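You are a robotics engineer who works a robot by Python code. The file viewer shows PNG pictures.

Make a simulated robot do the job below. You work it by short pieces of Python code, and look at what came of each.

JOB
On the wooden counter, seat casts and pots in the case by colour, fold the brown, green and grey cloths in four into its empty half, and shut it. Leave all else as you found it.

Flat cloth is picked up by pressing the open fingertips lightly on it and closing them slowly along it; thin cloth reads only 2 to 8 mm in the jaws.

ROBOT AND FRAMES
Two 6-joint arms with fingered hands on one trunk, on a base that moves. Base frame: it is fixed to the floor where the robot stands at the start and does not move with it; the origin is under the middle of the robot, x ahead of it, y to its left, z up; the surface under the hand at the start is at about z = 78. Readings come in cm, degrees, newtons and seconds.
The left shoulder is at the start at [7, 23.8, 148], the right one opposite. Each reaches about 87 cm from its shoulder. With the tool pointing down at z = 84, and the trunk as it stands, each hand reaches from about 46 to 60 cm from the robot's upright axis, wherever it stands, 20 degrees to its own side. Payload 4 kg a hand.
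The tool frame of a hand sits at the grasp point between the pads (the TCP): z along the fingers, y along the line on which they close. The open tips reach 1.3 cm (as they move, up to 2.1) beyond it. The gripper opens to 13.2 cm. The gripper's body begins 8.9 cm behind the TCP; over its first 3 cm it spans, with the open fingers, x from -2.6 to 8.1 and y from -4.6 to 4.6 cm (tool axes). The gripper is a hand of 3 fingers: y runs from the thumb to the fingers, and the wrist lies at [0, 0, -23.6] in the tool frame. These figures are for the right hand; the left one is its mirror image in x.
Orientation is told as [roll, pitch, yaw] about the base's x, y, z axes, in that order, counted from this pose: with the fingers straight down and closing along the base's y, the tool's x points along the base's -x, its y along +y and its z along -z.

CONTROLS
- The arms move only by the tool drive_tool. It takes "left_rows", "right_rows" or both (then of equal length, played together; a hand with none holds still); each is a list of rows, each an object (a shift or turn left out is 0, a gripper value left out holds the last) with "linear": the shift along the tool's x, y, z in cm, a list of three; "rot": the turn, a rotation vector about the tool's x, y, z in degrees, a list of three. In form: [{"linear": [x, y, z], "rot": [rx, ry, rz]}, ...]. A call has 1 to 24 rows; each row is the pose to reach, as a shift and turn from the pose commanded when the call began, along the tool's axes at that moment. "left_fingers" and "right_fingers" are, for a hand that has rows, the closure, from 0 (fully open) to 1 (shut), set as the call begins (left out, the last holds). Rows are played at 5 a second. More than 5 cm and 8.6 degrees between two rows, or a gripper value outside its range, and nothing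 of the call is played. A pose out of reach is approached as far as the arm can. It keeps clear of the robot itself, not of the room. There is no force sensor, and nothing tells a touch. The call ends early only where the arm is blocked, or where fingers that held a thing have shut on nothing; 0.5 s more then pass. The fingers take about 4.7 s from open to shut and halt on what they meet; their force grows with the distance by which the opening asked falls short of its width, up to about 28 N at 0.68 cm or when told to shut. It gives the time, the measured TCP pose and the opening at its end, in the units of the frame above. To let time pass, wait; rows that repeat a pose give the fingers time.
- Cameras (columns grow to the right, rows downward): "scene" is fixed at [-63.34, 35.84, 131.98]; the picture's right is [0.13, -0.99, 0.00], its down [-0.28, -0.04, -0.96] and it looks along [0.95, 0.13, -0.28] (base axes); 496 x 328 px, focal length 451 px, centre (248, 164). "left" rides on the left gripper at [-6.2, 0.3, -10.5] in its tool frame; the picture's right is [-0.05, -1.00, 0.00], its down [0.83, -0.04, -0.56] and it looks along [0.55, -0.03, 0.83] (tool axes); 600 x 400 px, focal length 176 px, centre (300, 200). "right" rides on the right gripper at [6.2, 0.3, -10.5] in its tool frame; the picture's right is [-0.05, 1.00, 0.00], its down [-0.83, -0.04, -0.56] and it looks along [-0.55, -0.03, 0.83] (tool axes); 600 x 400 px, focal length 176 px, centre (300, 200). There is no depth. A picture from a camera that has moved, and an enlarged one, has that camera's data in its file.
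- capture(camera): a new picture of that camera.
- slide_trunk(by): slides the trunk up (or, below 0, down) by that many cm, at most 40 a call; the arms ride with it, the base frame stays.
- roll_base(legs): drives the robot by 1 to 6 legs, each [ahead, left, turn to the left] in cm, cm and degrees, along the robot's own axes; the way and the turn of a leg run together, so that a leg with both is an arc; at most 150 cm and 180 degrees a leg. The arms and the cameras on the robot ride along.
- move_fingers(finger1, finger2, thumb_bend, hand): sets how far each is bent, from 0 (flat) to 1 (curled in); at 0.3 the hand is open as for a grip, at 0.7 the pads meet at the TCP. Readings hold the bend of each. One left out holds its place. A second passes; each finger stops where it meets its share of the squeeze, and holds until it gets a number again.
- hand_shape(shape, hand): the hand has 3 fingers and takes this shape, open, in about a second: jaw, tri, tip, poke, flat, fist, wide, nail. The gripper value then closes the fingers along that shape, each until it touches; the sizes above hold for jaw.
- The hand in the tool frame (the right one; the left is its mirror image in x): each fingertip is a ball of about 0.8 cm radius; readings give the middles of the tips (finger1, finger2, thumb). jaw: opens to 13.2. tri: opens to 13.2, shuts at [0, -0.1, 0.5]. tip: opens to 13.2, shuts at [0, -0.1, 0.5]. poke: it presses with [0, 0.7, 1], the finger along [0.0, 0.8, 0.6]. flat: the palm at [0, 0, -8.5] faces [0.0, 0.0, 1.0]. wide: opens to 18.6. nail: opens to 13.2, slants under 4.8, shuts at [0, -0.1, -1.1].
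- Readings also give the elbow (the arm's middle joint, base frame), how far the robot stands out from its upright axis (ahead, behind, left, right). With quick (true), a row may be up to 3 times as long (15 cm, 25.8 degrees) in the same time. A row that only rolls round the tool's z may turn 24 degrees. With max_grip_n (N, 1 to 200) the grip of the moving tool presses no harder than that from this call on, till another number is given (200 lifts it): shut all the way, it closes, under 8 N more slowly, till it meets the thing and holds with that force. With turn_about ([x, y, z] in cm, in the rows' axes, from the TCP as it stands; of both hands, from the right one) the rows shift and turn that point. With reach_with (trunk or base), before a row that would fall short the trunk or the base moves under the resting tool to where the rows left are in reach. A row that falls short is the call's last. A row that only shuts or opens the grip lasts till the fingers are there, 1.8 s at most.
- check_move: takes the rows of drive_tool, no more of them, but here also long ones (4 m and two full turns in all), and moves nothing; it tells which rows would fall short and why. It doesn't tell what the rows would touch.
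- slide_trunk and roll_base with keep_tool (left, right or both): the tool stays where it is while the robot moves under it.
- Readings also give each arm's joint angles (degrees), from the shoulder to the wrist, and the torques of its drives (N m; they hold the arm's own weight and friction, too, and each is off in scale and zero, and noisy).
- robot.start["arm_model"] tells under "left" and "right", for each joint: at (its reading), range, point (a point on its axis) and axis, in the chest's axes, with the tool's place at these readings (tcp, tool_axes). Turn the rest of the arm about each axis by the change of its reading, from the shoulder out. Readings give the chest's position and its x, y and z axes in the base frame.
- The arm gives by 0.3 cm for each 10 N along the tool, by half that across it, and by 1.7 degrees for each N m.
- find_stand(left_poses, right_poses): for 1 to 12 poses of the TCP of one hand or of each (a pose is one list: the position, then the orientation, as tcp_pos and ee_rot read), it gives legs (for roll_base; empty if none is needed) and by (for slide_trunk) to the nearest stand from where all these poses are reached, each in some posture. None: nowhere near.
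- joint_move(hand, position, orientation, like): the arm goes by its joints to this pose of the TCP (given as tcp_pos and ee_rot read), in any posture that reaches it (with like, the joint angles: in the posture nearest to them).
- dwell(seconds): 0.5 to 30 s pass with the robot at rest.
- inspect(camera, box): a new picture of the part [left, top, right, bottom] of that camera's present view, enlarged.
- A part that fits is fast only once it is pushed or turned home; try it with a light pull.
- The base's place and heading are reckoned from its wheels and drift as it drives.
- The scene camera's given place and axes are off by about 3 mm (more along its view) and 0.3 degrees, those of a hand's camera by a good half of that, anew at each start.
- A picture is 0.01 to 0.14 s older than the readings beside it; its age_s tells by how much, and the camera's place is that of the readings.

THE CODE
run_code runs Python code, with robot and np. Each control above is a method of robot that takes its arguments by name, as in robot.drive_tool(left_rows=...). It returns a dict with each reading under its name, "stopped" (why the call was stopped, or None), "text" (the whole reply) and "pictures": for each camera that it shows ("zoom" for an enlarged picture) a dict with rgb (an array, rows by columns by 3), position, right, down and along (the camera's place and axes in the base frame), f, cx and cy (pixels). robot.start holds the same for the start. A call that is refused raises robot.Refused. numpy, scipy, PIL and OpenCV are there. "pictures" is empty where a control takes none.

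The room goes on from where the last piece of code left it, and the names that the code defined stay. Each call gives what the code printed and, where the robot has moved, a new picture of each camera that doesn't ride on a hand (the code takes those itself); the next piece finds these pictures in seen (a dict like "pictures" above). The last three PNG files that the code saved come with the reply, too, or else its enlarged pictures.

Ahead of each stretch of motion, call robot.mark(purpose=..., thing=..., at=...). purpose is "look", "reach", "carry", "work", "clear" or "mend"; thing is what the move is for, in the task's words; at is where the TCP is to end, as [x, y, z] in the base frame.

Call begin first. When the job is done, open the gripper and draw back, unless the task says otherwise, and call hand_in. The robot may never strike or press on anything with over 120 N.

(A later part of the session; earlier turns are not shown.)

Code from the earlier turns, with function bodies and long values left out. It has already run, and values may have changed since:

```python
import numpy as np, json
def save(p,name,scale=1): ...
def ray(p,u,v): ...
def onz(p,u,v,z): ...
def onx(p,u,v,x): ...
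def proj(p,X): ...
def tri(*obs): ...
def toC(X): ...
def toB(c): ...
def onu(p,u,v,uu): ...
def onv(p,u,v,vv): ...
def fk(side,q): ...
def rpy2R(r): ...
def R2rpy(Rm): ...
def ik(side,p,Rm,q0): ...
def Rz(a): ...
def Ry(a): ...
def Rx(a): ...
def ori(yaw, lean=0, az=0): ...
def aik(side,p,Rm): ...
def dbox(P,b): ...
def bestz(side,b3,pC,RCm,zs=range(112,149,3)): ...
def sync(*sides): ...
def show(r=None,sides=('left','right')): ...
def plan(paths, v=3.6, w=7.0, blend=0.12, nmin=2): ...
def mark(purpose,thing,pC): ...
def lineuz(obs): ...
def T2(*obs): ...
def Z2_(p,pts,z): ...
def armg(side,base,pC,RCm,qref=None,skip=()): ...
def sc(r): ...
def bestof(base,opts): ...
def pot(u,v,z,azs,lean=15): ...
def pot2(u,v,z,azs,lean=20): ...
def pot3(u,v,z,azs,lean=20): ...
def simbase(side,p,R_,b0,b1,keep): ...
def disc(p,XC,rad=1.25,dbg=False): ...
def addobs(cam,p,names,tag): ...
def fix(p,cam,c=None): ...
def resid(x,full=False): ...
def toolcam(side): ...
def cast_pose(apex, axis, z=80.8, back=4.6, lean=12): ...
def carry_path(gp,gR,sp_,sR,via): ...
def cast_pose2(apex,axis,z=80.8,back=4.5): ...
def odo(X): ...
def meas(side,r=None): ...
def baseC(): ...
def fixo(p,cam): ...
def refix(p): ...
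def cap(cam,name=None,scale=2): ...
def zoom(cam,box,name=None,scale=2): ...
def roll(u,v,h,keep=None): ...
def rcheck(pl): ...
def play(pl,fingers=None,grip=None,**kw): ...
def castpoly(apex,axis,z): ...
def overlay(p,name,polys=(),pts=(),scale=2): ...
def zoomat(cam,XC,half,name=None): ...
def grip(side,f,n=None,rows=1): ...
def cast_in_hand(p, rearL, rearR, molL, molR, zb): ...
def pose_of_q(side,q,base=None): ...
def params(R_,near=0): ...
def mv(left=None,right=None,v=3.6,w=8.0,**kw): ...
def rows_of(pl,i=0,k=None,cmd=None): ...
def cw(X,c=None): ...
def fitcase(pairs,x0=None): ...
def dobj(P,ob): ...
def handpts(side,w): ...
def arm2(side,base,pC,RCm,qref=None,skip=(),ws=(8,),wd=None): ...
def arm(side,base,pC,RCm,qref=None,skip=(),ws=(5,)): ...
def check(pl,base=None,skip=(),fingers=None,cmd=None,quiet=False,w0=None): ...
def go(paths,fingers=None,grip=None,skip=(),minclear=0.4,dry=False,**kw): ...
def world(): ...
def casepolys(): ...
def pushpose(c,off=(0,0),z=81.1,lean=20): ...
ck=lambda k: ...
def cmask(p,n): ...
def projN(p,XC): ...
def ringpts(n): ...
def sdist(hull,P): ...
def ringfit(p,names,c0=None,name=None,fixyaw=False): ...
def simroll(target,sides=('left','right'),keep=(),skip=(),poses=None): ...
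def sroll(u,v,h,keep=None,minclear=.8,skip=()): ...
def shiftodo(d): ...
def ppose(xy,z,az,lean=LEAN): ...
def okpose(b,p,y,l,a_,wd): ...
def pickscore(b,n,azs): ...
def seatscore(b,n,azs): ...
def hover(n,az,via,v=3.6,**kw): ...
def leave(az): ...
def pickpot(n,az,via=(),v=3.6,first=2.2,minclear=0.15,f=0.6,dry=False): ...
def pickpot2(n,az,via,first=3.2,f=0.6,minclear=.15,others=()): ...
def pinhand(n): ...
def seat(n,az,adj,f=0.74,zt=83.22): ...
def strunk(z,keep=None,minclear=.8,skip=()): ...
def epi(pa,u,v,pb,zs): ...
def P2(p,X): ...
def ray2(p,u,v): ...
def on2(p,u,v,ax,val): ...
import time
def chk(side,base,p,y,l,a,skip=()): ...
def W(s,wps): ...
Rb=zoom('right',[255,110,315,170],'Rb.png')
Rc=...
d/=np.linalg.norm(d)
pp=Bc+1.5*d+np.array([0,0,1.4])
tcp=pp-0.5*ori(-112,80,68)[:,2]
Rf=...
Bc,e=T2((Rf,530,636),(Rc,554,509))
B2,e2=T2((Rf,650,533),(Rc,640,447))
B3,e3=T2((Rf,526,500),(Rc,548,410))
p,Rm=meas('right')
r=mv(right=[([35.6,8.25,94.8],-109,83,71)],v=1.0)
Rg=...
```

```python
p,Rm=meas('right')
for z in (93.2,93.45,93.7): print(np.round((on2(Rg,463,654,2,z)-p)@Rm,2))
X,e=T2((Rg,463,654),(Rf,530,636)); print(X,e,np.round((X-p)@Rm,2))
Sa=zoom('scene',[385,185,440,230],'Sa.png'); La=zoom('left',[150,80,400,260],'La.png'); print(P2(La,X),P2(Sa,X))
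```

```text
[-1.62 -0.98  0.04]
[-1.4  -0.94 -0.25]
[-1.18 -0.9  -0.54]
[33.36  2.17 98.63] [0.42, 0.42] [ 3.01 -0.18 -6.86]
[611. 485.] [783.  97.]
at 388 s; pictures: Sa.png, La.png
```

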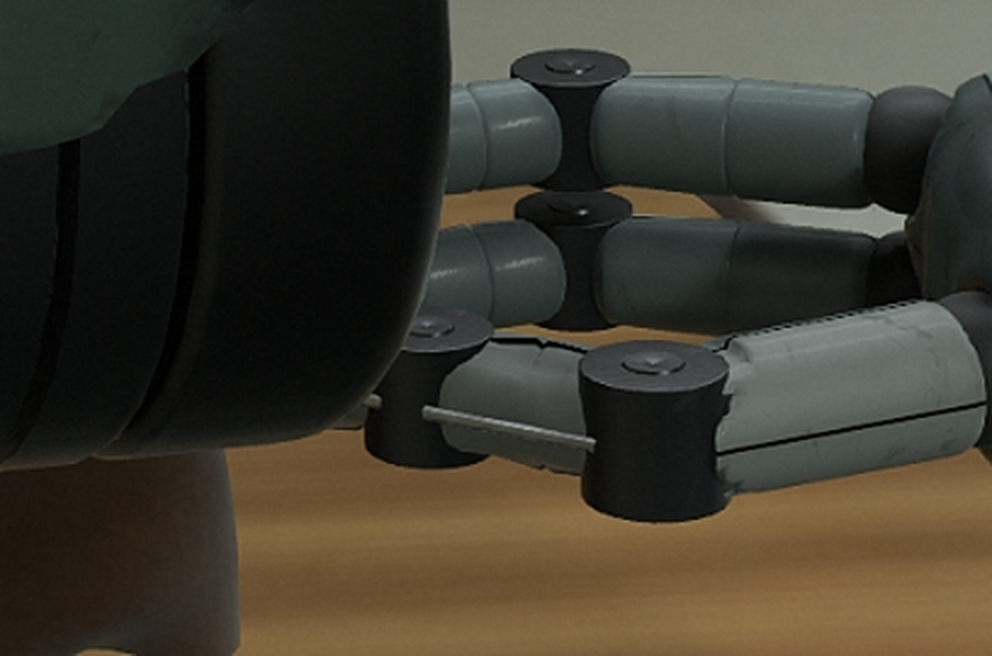

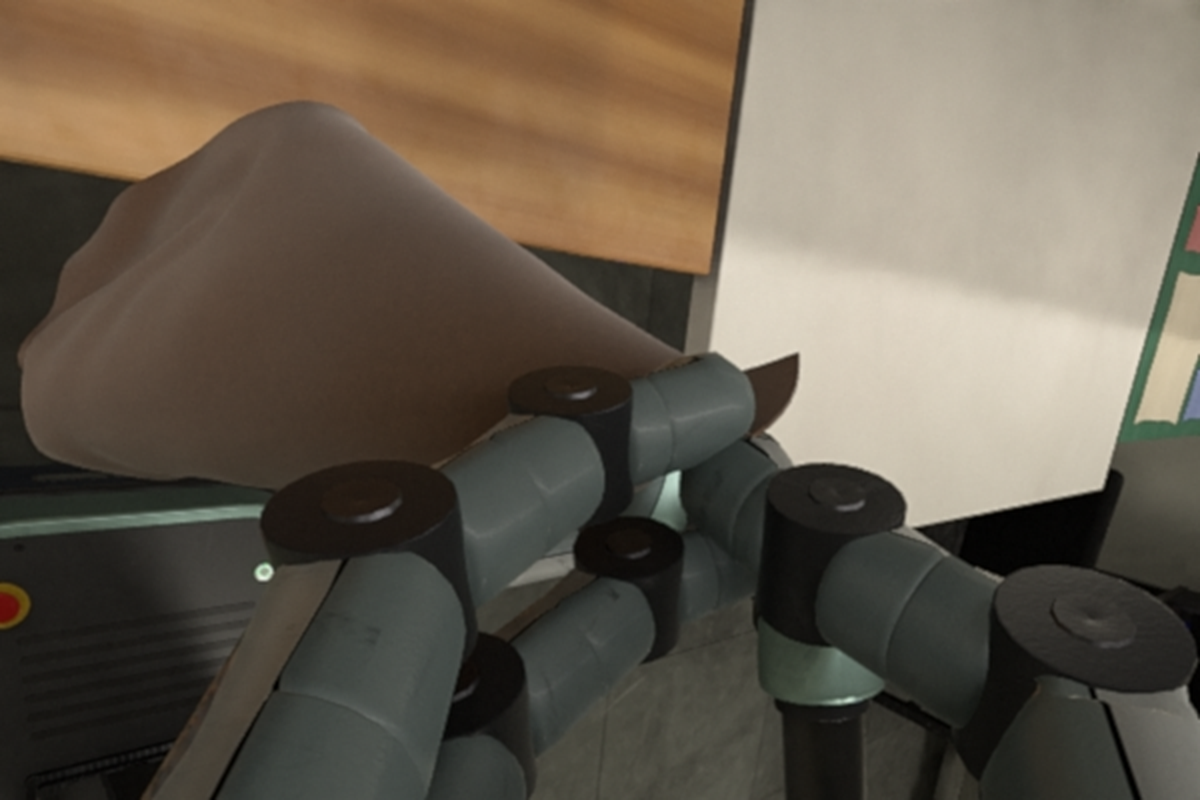

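```python
mark('work','brown cloth',[35.5,4.5,95.3])
r=mv(left=[([38,12.2,113.7],34,45,-66)],right=[([35.4,3.6,95.6],-109,83,71)],v=1.3,w=5)
time.sleep(3.2)
Rc=zoom('right',[240,110,370,220],'Rc.png'); Sa=zoom('scene',[385,185,440,230],'Sa.png')
```

```text
left 6 rows; [] margin (6.5, 1, array([  16.,   -4.,    0.,  119.,   39., -108.,  125.])) dq 6 end [  16.   -4.    0.  119.   39. -108.  146.]
right 6 rows; [] margin (5.1, 1, array([  0.,  -6.,   0.,  76.,  81., -68., -12.])) dq 2 end [ -1.  -0.   0.  79.  86. -70. -10.]
t 389.4 stopped None base [-11.8   5.    0.  140. ]
  left [ 38.    12.12 113.74] z [ 0.29 -0.65 -0.71] y [-0.44  0.56 -0.7 ] w 0.0 q [16.2, -4.2, 0.0, 119.4, 38.5, -109.0, 146.2] err [ 0.   -0.08  0.04]
  right [35.36  3.47 95.59] z [ 0.32  0.94 -0.12] y [ 0.95 -0.32  0.  ] w 3.0 q [-1.1, 0.0, 0.0, 79.4, 86.7, -70.2, -10.0] err [-0.04 -0.13 -0.01]
at 390 s; pictures: scene, Rc.png, Sa.png
```

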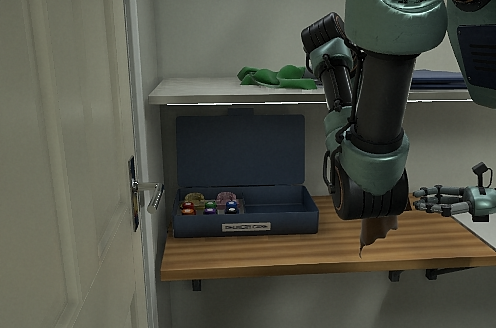

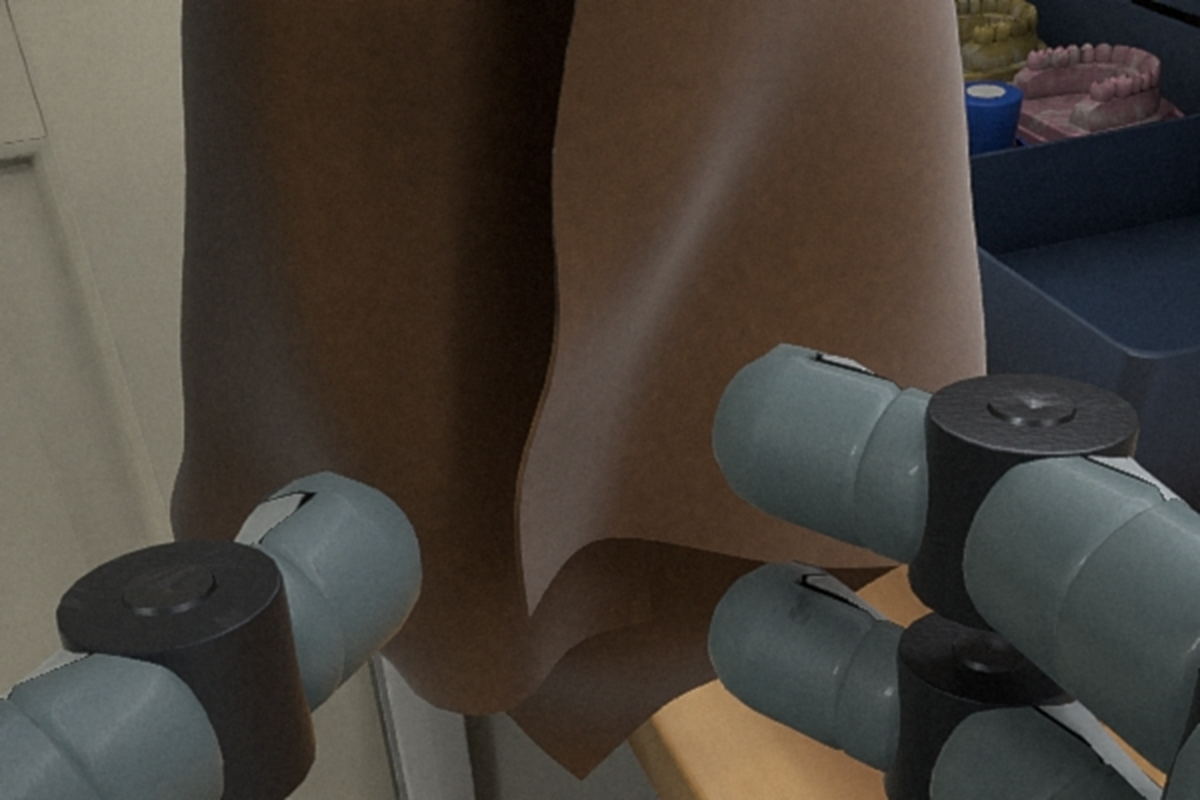

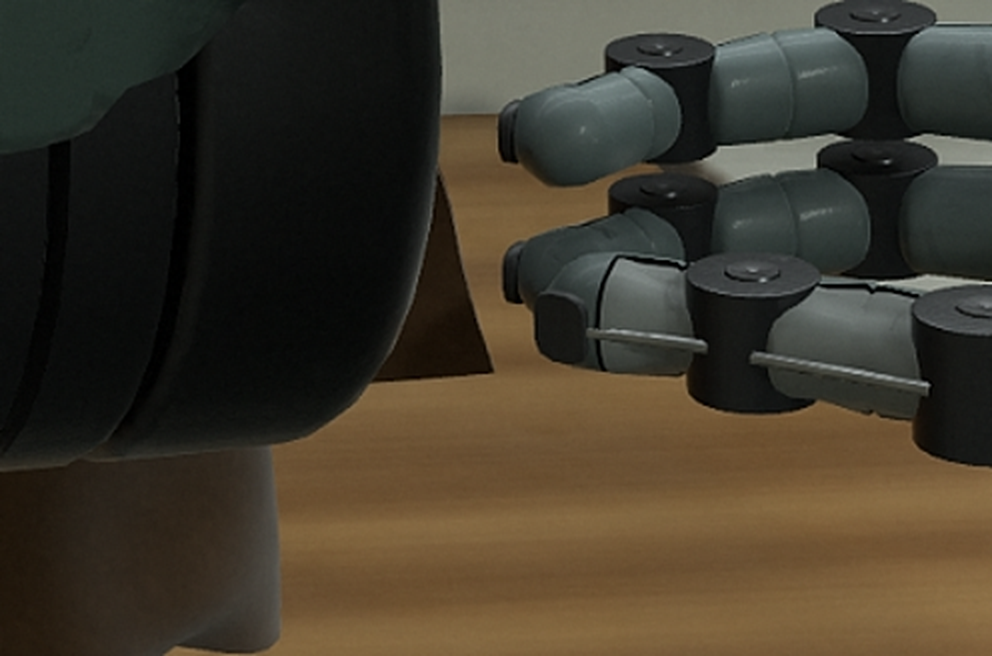

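```python
Bc,e=T2((Rc,530,618),(Sa,494,373)); p,Rm=meas('right'); print(Bc,e,np.round((Bc-p)@Rm,2))
B2=on2(Rc,600,540,2,Bc[2]-0.3); print(B2, np.round((B2-p)@Rm,2))
Rt=ori(-110,82,70)
tcp=Bc+Rt@np.array([1.5,0.5,1.35]); print(tcp)
mark('reach','brown cloth',list(tcp))
r=mv(right=[(tcp+[0.03,0.07,0],-110,82,70)],v=1.0)
if r: Rg=zoom('right',[240,120,370,230],'Rg.png')
```

```text
[35.55  5.2  93.66] [0.2, 0.2] [-1.71 -0.38  1.92]
[37.12  6.98 93.36] [-1.74  0.54  4.13]
[36.54  6.48 94.96]
right 5 rows; [] margin (8.3, 5, array([  1.,  -5.,   0.,  76.,  82., -68., -11.])) dq 2 end [  1.  -5.   0.  76.  82. -68. -11.]
t 391.3 stopped None base [-11.8   5.1   0.  140. ]
  right [36.57  6.52 95.  ] z [ 0.34  0.93 -0.14] y [ 0.94 -0.34  0.  ] w 3.0 q [0.6, -4.4, 0.0, 76.8, 82.0, -68.0, -10.6] err [-0.   -0.03  0.04]
at 391 s; pictures: scene, Rg.png
```

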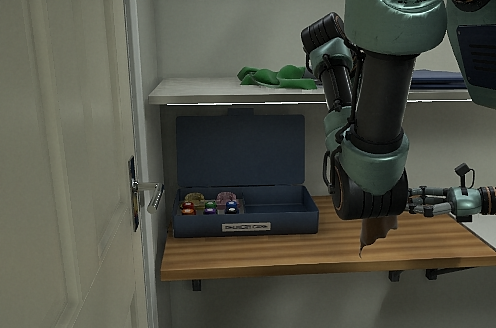

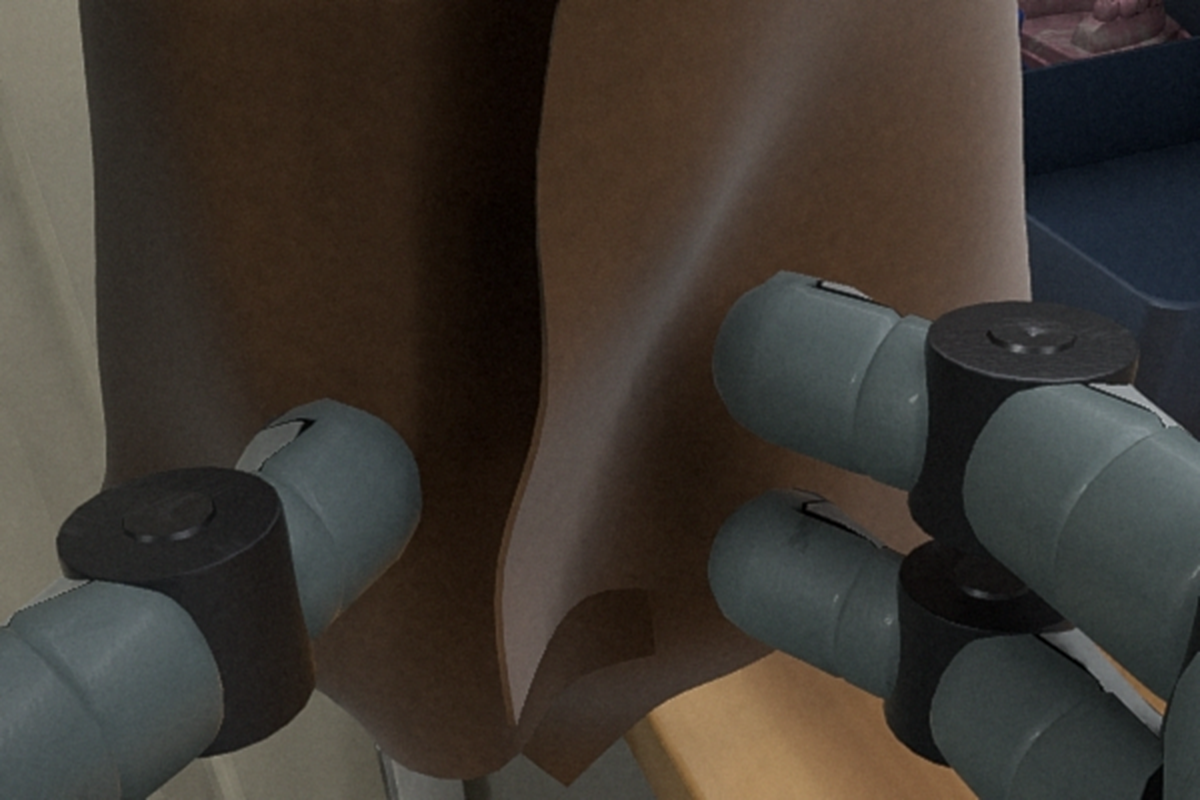

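```python
grip('right',1,25)
Rg=zoom('right',[240,120,370,230],'Rg.png')
print(np.linalg.norm(meas('left')[0]-meas('right')[0]))
```

```text
t 393.8 right w 0.0 tips [[1.22, 0.17, 0.6], [-1.3, 0.28, 0.61], [0.04, -0.47, 0.47]] pos [36.57  6.46 94.99]
19.629806417792317
at 395 s; pictures: scene, Rg.png
```

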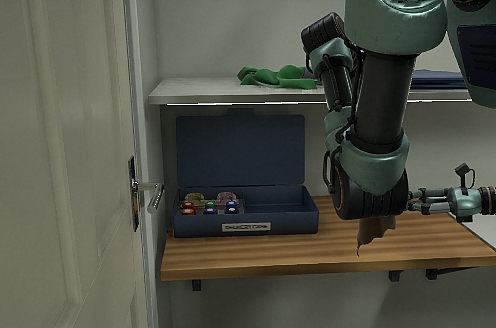

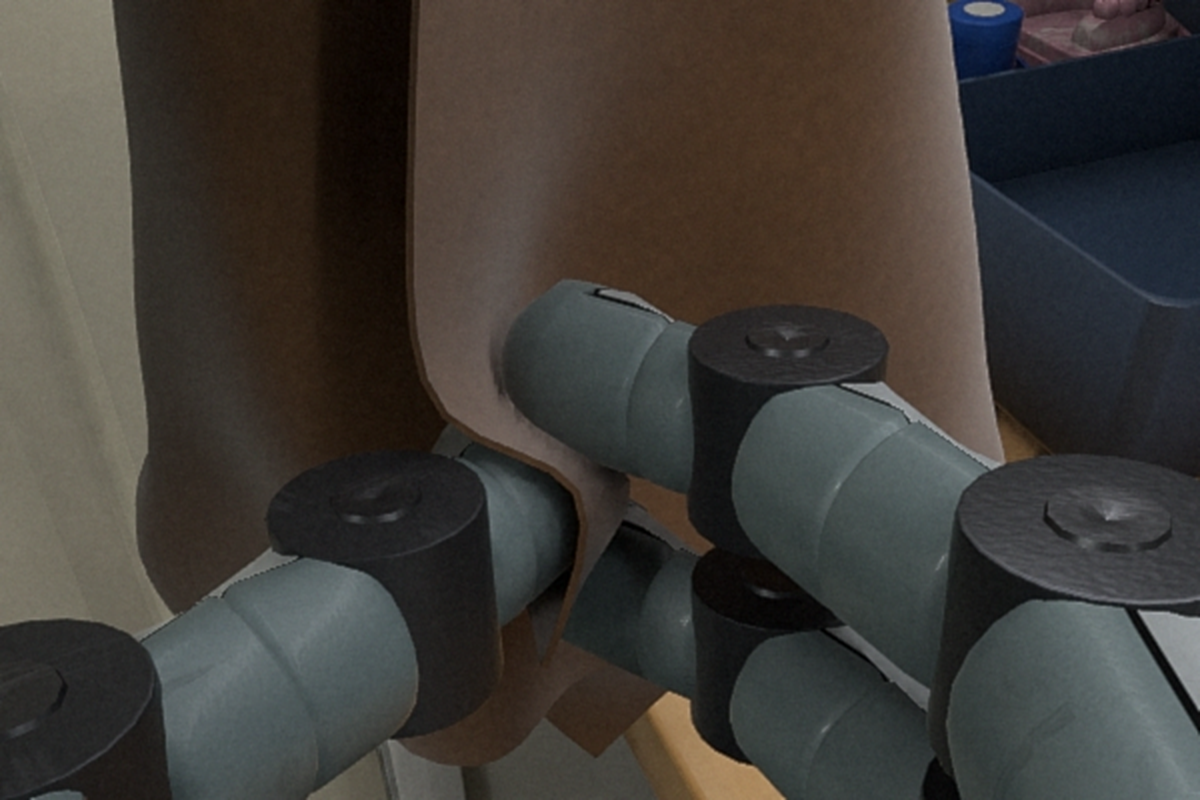

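```python
mark('work','brown cloth',[38,14.7,105])
r=mv(left=[([38,14.7,105.0],-165,30,-70)],right=[([38,-4.7,105.0],-90,30,70)],v=2.5,w=8.4)
if r:
    time.sleep(2)
    Sa=zoom('scene',[330,130,496,270],'Sa.png'); La=cap('left','La.png'); Ra=cap('right','Ra.png')
```

```text
left 25 rows; [] margin (3.5, 21, array([  15.,   -6.,    0.,  111.,   26., -111.,  -33.])) dq 10 end [  15.   -7.    0.  109.   23. -111.  -63.]
right 25 rows; [] margin (3.3, 25, array([  15.,   -7.,    0.,  109.,   22., -111.,   12.])) dq 4 end [  15.   -7.    0.  109.   22. -111.   12.]
t 400.9 stopped None base [-11.7   5.    0.  140. ]
  left [ 37.97  14.61 105.04] z [ 0.17 -0.47 -0.87] y [ 0.22 -0.84  0.5 ] w 0.0 q [15.0, -7.4, 0.0, 110.0, 22.3, -111.9, -62.9] err [-0.03 -0.09  0.04]
  right [ 38.    -4.77 104.98] z [ 0.17  0.47 -0.87] y [ 0.98 -0.05  0.17] w 0.0 q [15.1, -6.7, 0.0, 109.8, 23.2, -111.8, 12.4] err [-0.   -0.07 -0.02]
at 405 s; pictures: scene, Sa.png, La.png, Ra.png
```

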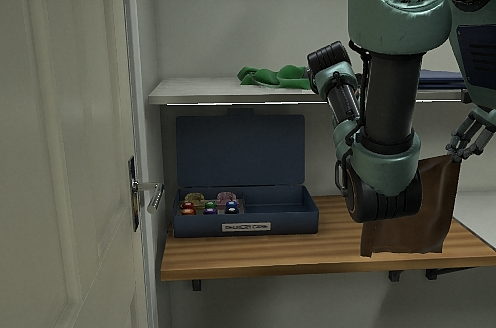

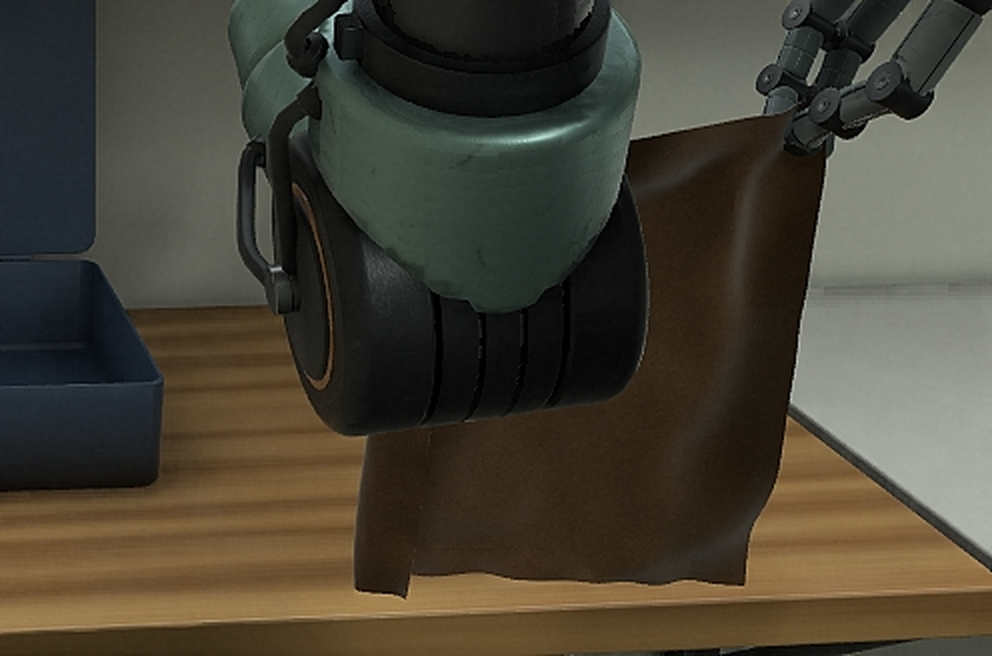

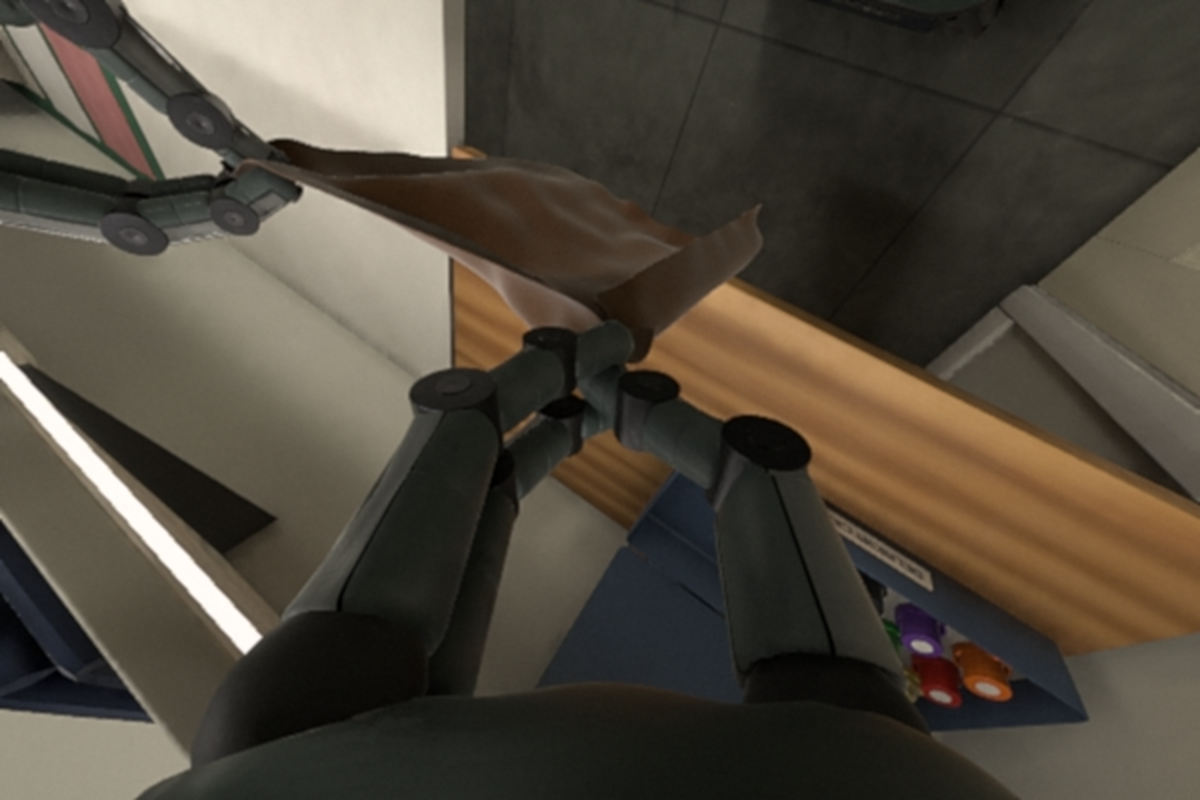

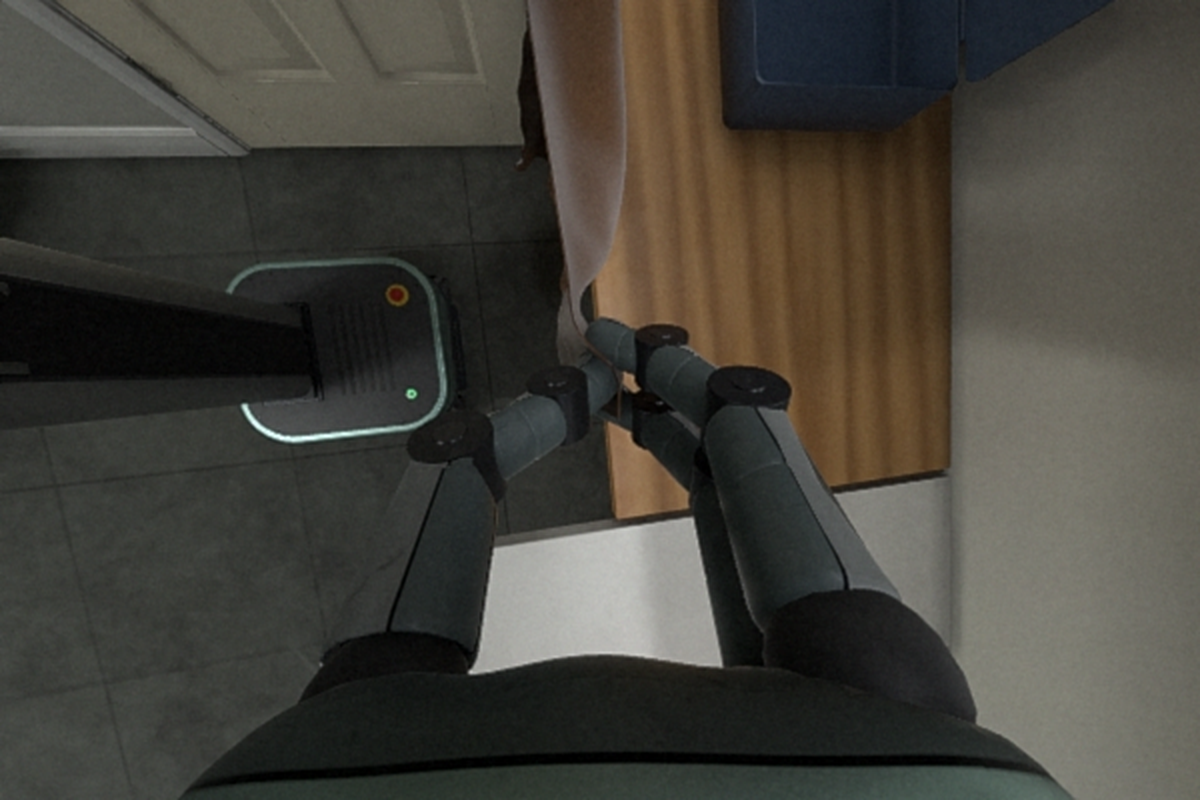

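```python
r=mv(left=[([38,14.9,105.0],-235,30,-70)],w=8)
if r:
    time.sleep(2)
    Sa=zoom('scene',[330,130,496,270],'Sa.png'); La=cap('left','La.png'); Ra=zoom('right',[200,0,400,230],'Ra.png')
```

```text
left 10 rows; [] margin (3.6, 1, array([  15.,   -7.,    0.,  109.,   23., -111.,  -65.])) dq 8 end [  15.   -6.    0.  109.   23. -111. -133.]
t 412.0 stopped None base [-11.8   5.    0.  140. ]
  left [ 38.    14.76 105.03] z [ 0.17 -0.47 -0.87] y [-0.83 -0.54  0.13] w 0.0 q [15.1, -7.0, 0.0, 109.9, 22.7, -111.8, -132.8] err [ 0.   -0.14  0.03]
at 416 s; pictures: scene, Sa.png, La.png, Ra.png
```

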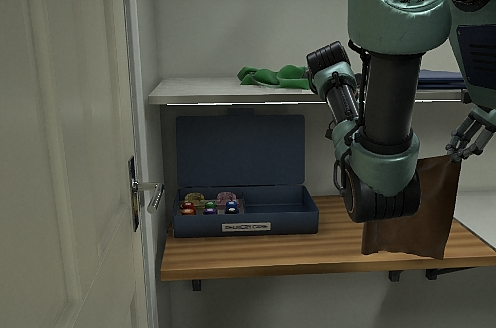

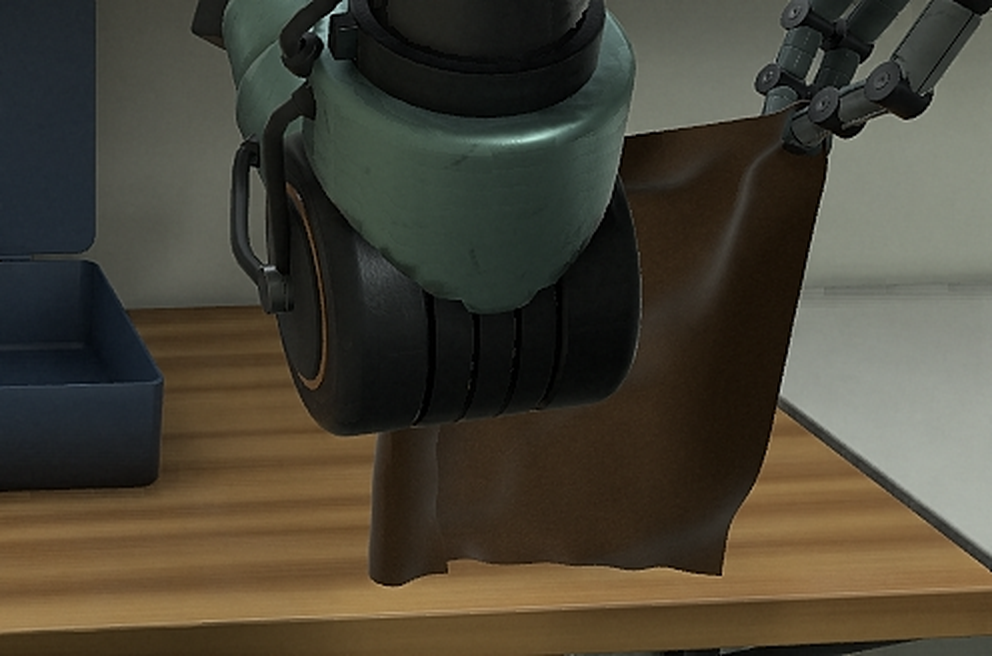

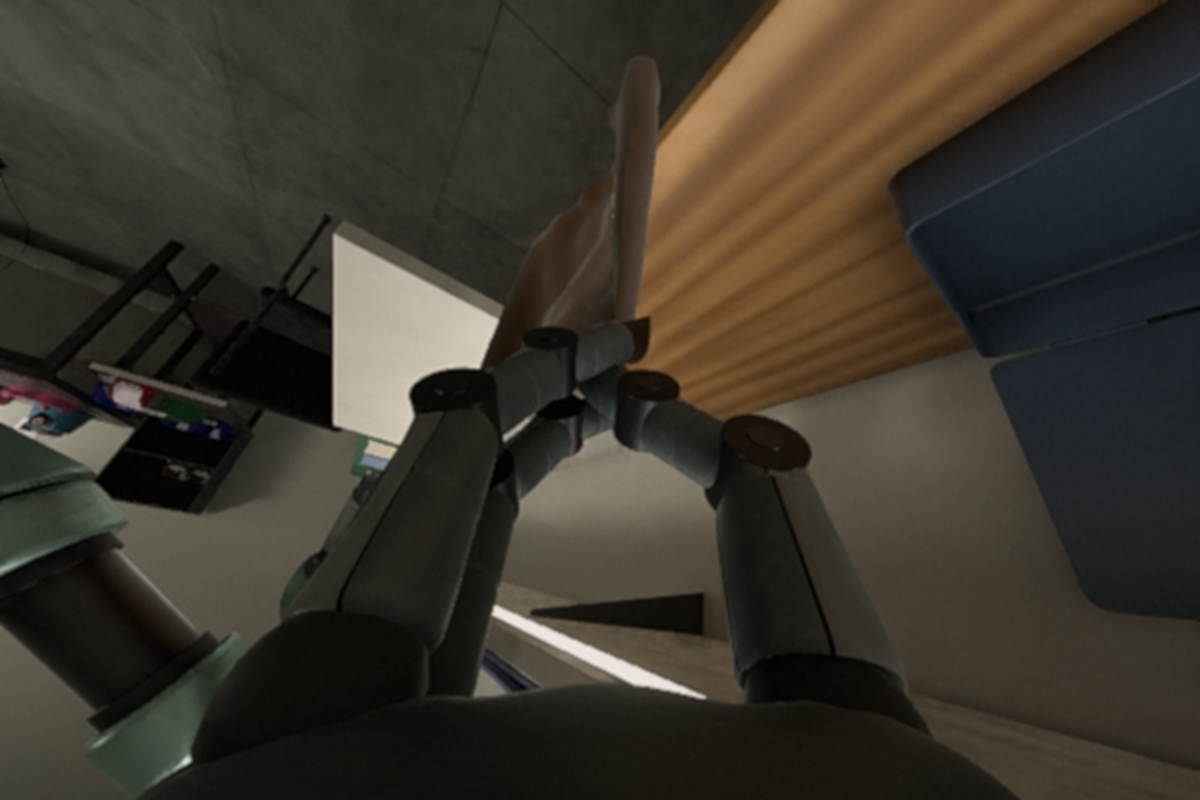

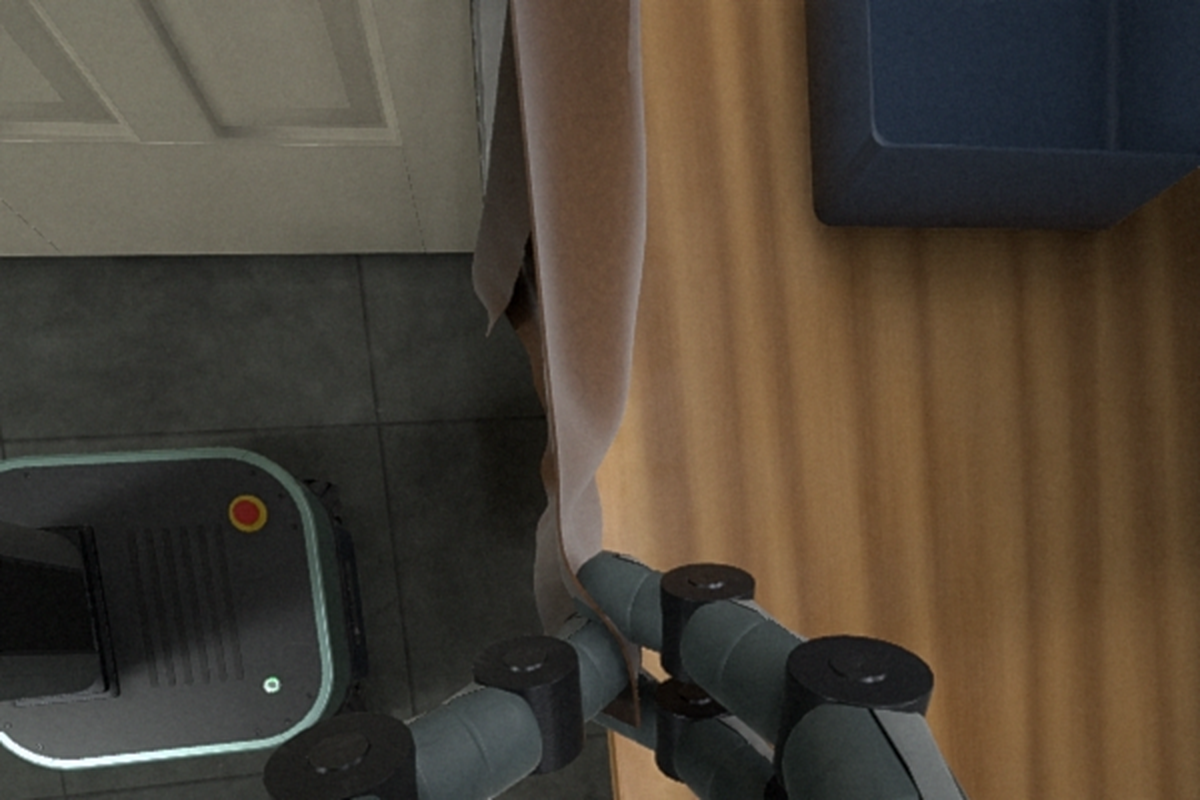

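```python
r=mv(left=[([38,14.7,105.0],-150,30,-70)],w=8.4)
if r: r=strunk(122.7)
La0=cap('left','La0.png')
if r: r=sroll(1,5,0)
if r:
    r=mv(left=[([59,14.8,85],-150,30,-70)],right=[([59,-4.8,85],-90,30,70)],v=1.6)
La=cap('left','La.png'); Sa=zoom('scene',[325,170,455,280],'Sa.png')
```

```text
left 12 rows; [] margin (3.6, 1, array([  15.,   -6.,    0.,  109.,   24., -111., -130.])) dq 8 end [  15.   -7.    0.  109.   23. -111.  -48.]
t 420.6 stopped None base [-11.7   5.1   0.  140. ]
  left [ 37.99  14.68 104.99] z [ 0.17 -0.47 -0.87] y [ 0.45 -0.74  0.49] w 0.0 q [15.1, -7.2, 0.0, 109.8, 22.6, -111.9, -48.1] err [-0.01 -0.02 -0.01]
base move left [('shelf', 8.38, 'f2', np.float64(0.0)), ('led', 8.84, 'f2', np.float64(0.0)), ('counter', 8.88, 'th0', np.float64(1.0))] margin 3.6 end [38.   14.7  87.71]
base move right [('shelf', 7.57, 'palm', np.float64(0.0)), ('led', 8.17, 'f2', np.float64(0.0)), ('counter', 8.44, 'f0', np.float64(1.0))] margin 3.3 end [38.   -4.7  87.71]
t 423.7 stopped None base [-11.8   5.    0.  122.6]
  left [37.94 14.66 87.85] z [ 0.17 -0.47 -0.87] y [ 0.46 -0.74  0.49] w 0.0 q [15.1, -7.4, 0.0, 110.1, 22.3, -112.0, -47.8] err [0. 0. 0.]
  right [37.96 -4.74 87.81] z [ 0.17  0.47 -0.86] y [ 0.98 -0.05  0.17] w 0.0 q [15.2, -6.8, 0.0, 109.9, 23.2, -111.9, 12.5] err [0. 0. 0.]
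base move left [('led', 3.03, 'wrist', np.float64(1.0)), ('shelf', 3.24, 'wrist', np.float64(1.0)), ('cloths2', 6.95, 'wrist', np.float64(1.0))] margin 3.3 end [50.75 14.62 87.85]
base move right [('led', 3.08, 'wrist', np.float64(1.0)), ('shelf', 3.3, 'wrist', np.float64(1.0)), ('bracket', 7.76, 'wrist', np.float64(1.0))] margin 3.4 end [50.77 -4.78 87.81]
t 425.9 stopped None base [  1.    5.    0.1 122.6]
  left [50.73 14.68 87.76] z [ 0.17 -0.47 -0.87] y [ 0.46 -0.74  0.49] w 0.0 q [15.1, -7.4, 0.0, 109.9, 22.3, -111.9, -47.8] err [0. 0. 0.]
  right [50.74 -4.73 87.75] z [ 0.17  0.47 -0.87] y [ 0.98 -0.04  0.17] w 0.0 q [15.2, -6.7, 0.0, 109.9, 23.1, -111.9, 12.5] err [0. 0. 0.]
left 7 rows; [('cright', 1.59, 'th1', 7), ('cfront', 1.68, 'th1', 7)] margin (3.9, 1, array([  16.,   -7.,    0.,  108.,   23., -111.,  -48.])) dq 4 end [  27.   -4.    0.   87.   24. -101.  -51.]
right 7 rows; [('bracket', 1.84, 'wrist', 7)] margin (3.9, 1, array([  16.,   -7.,    0.,  108.,   23., -111.,   12.])) dq 4 end [  27.   -5.    0.   87.   24. -101.    9.]
t 428.4 stopped None base [  1.    5.    0.1 122.6]
  left [59.03 14.79 85.01] z [ 0.17 -0.47 -0.87] y [ 0.45 -0.74  0.49] w 0.0 q [26.5, -4.7, 0.0, 87.7, 23.9, -101.1, -51.0] err [ 0.03 -0.01  0.01]
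  right [59.05 -4.84 85.01] z [ 0.17  0.47 -0.87] y [ 0.98 -0.04  0.17] w 0.0 q [26.6, -4.3, 0.0, 87.6, 24.4, -101.1, 9.1] err [ 0.05 -0.04  0.01]
at 429 s; pictures: scene, La0.png, La.png, Sa.png
```

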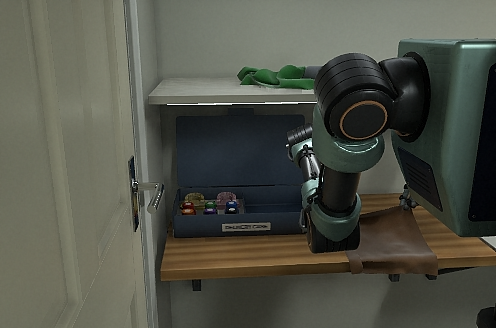

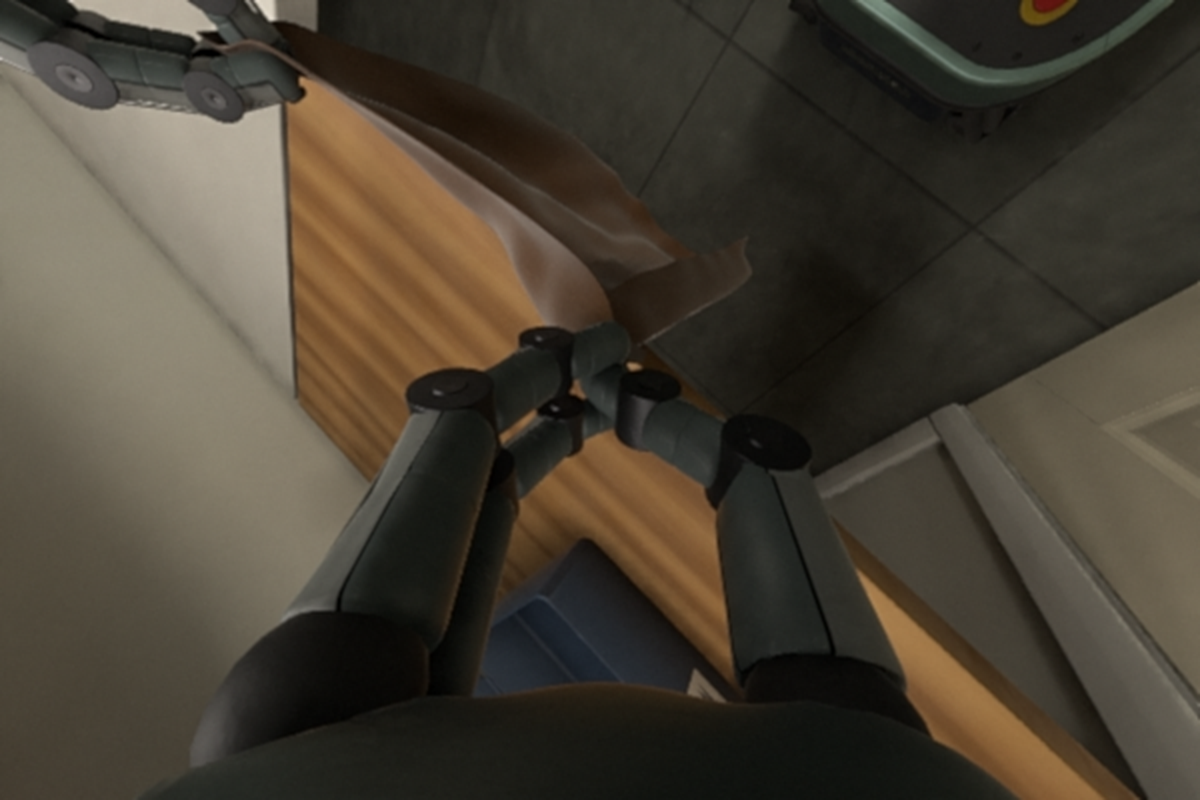

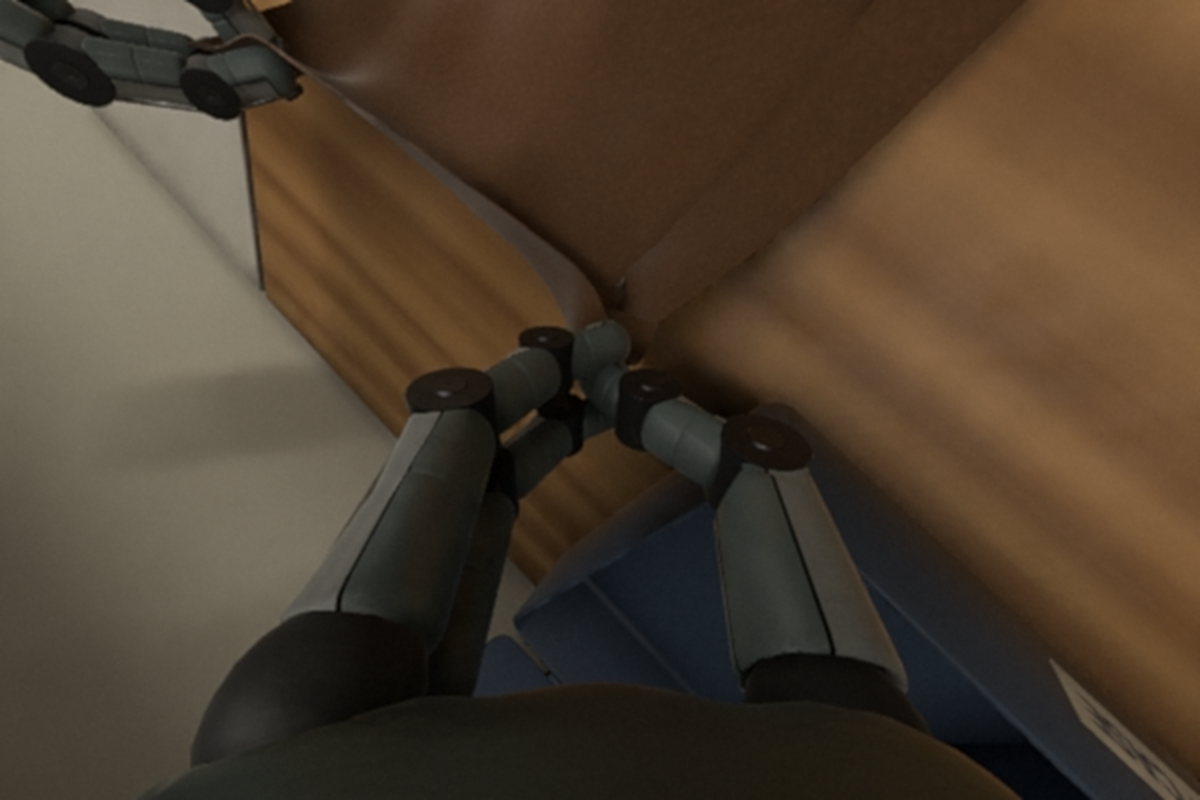

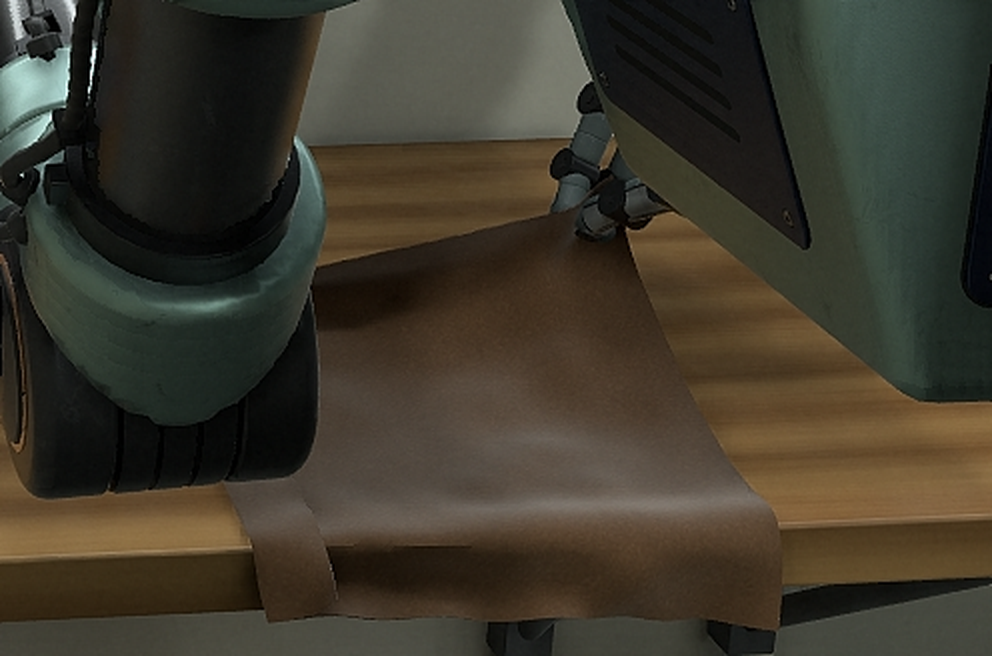

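```python
mark('mend','brown cloth',[62.5,14,80.3])
r=mv(left=[([62.3,13.8,80.4],-120,20,-70)],right=[([62.3,-5.6,81.0],-90,30,70)],v=1.3,minclear=0.3)
if r:
    grip('left',0.8)
    time.sleep(1.5)
    La=cap('left','La.png'); Sa=zoom('scene',[325,170,455,280],'Sa.png')
```

```text
left 6 rows; [('cright', 0.84, 'th2', 3), ('counter', 0.91, 'th0', 6), ('cfront', 1.0, 'th2', 3)] margin (9.6, 6, array([ 34.,  -9.,   0.,  69.,  11., -95., -25.])) dq 6 end [ 35.  -9.   0.  68.  11. -95. -24.]
right 6 rows; [('counter', 1.35, 'f0', 6), ('bracket', 1.8, 'wrist', 1)] margin (13.9, 1, array([  27.,   -4.,    0.,   86.,   24., -100.,    9.])) dq 4 end [ 31.  -3.   0.  73.  25. -92.   5.]
t 431.0 stopped None base [  1.1   5.    0.1 122.6]
  left [62.31 13.8  80.41] z [ 0.12 -0.32 -0.94] y [ 0.85 -0.46  0.27] w 0.0 q [34.1, -9.3, 0.0, 69.5, 10.5, -95.0, -23.7] err [0.01 0.   0.01]
  right [62.3  -5.6  81.03] z [ 0.17  0.47 -0.87] y [ 0.98 -0.04  0.17] w 0.0 q [30.7, -2.6, 0.0, 73.9, 25.7, -92.3, 4.9] err [-0.   -0.    0.03]
t 432.4 left w 2.7 tips [[-1.2, 1.94, 0.34], [1.26, 1.71, 0.46], [-0.05, -1.97, 0.29]] pos [62.34 13.76 80.41]
at 433 s; pictures: scene, La.png, Sa.png
```

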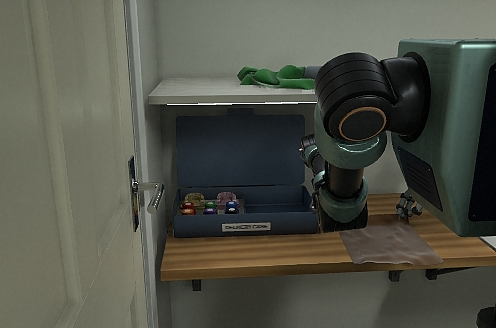

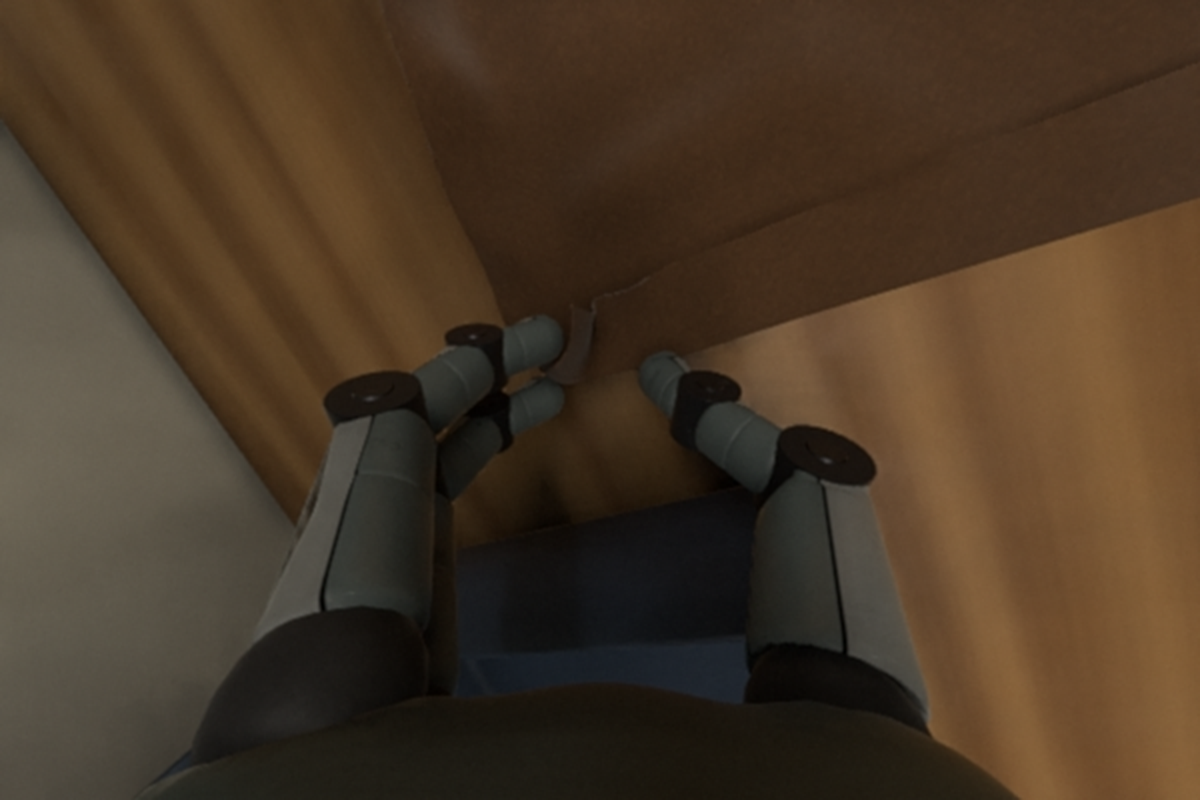

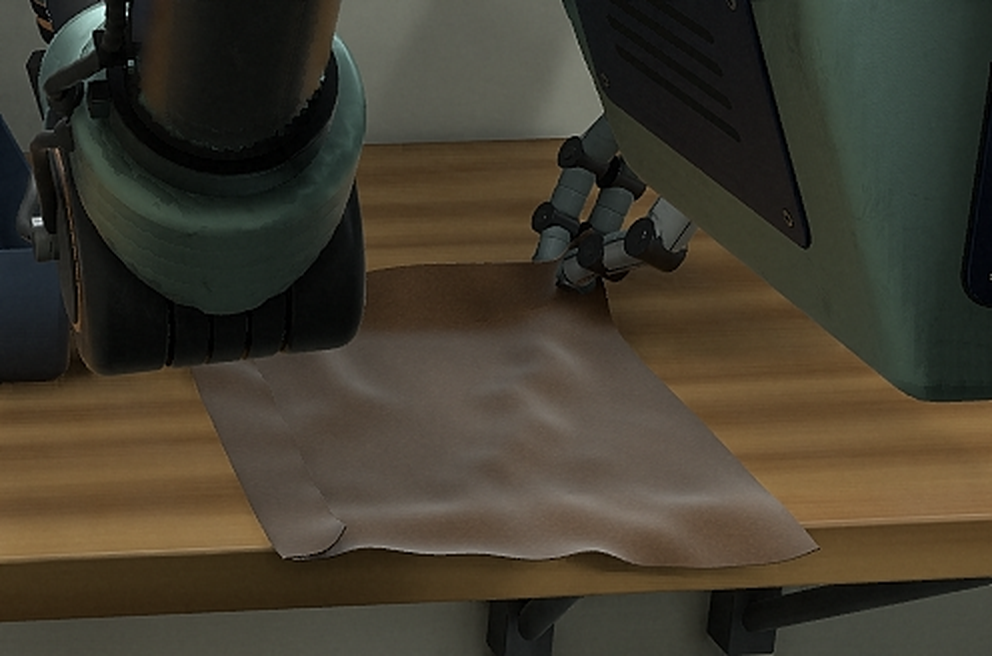

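```python
Lb=zoom('left',[250,125,345,210],'Lb.png'); Ra=cap('right','Ra.png')
```

```text
at 433 s; pictures: Lb.png, Ra.png
```

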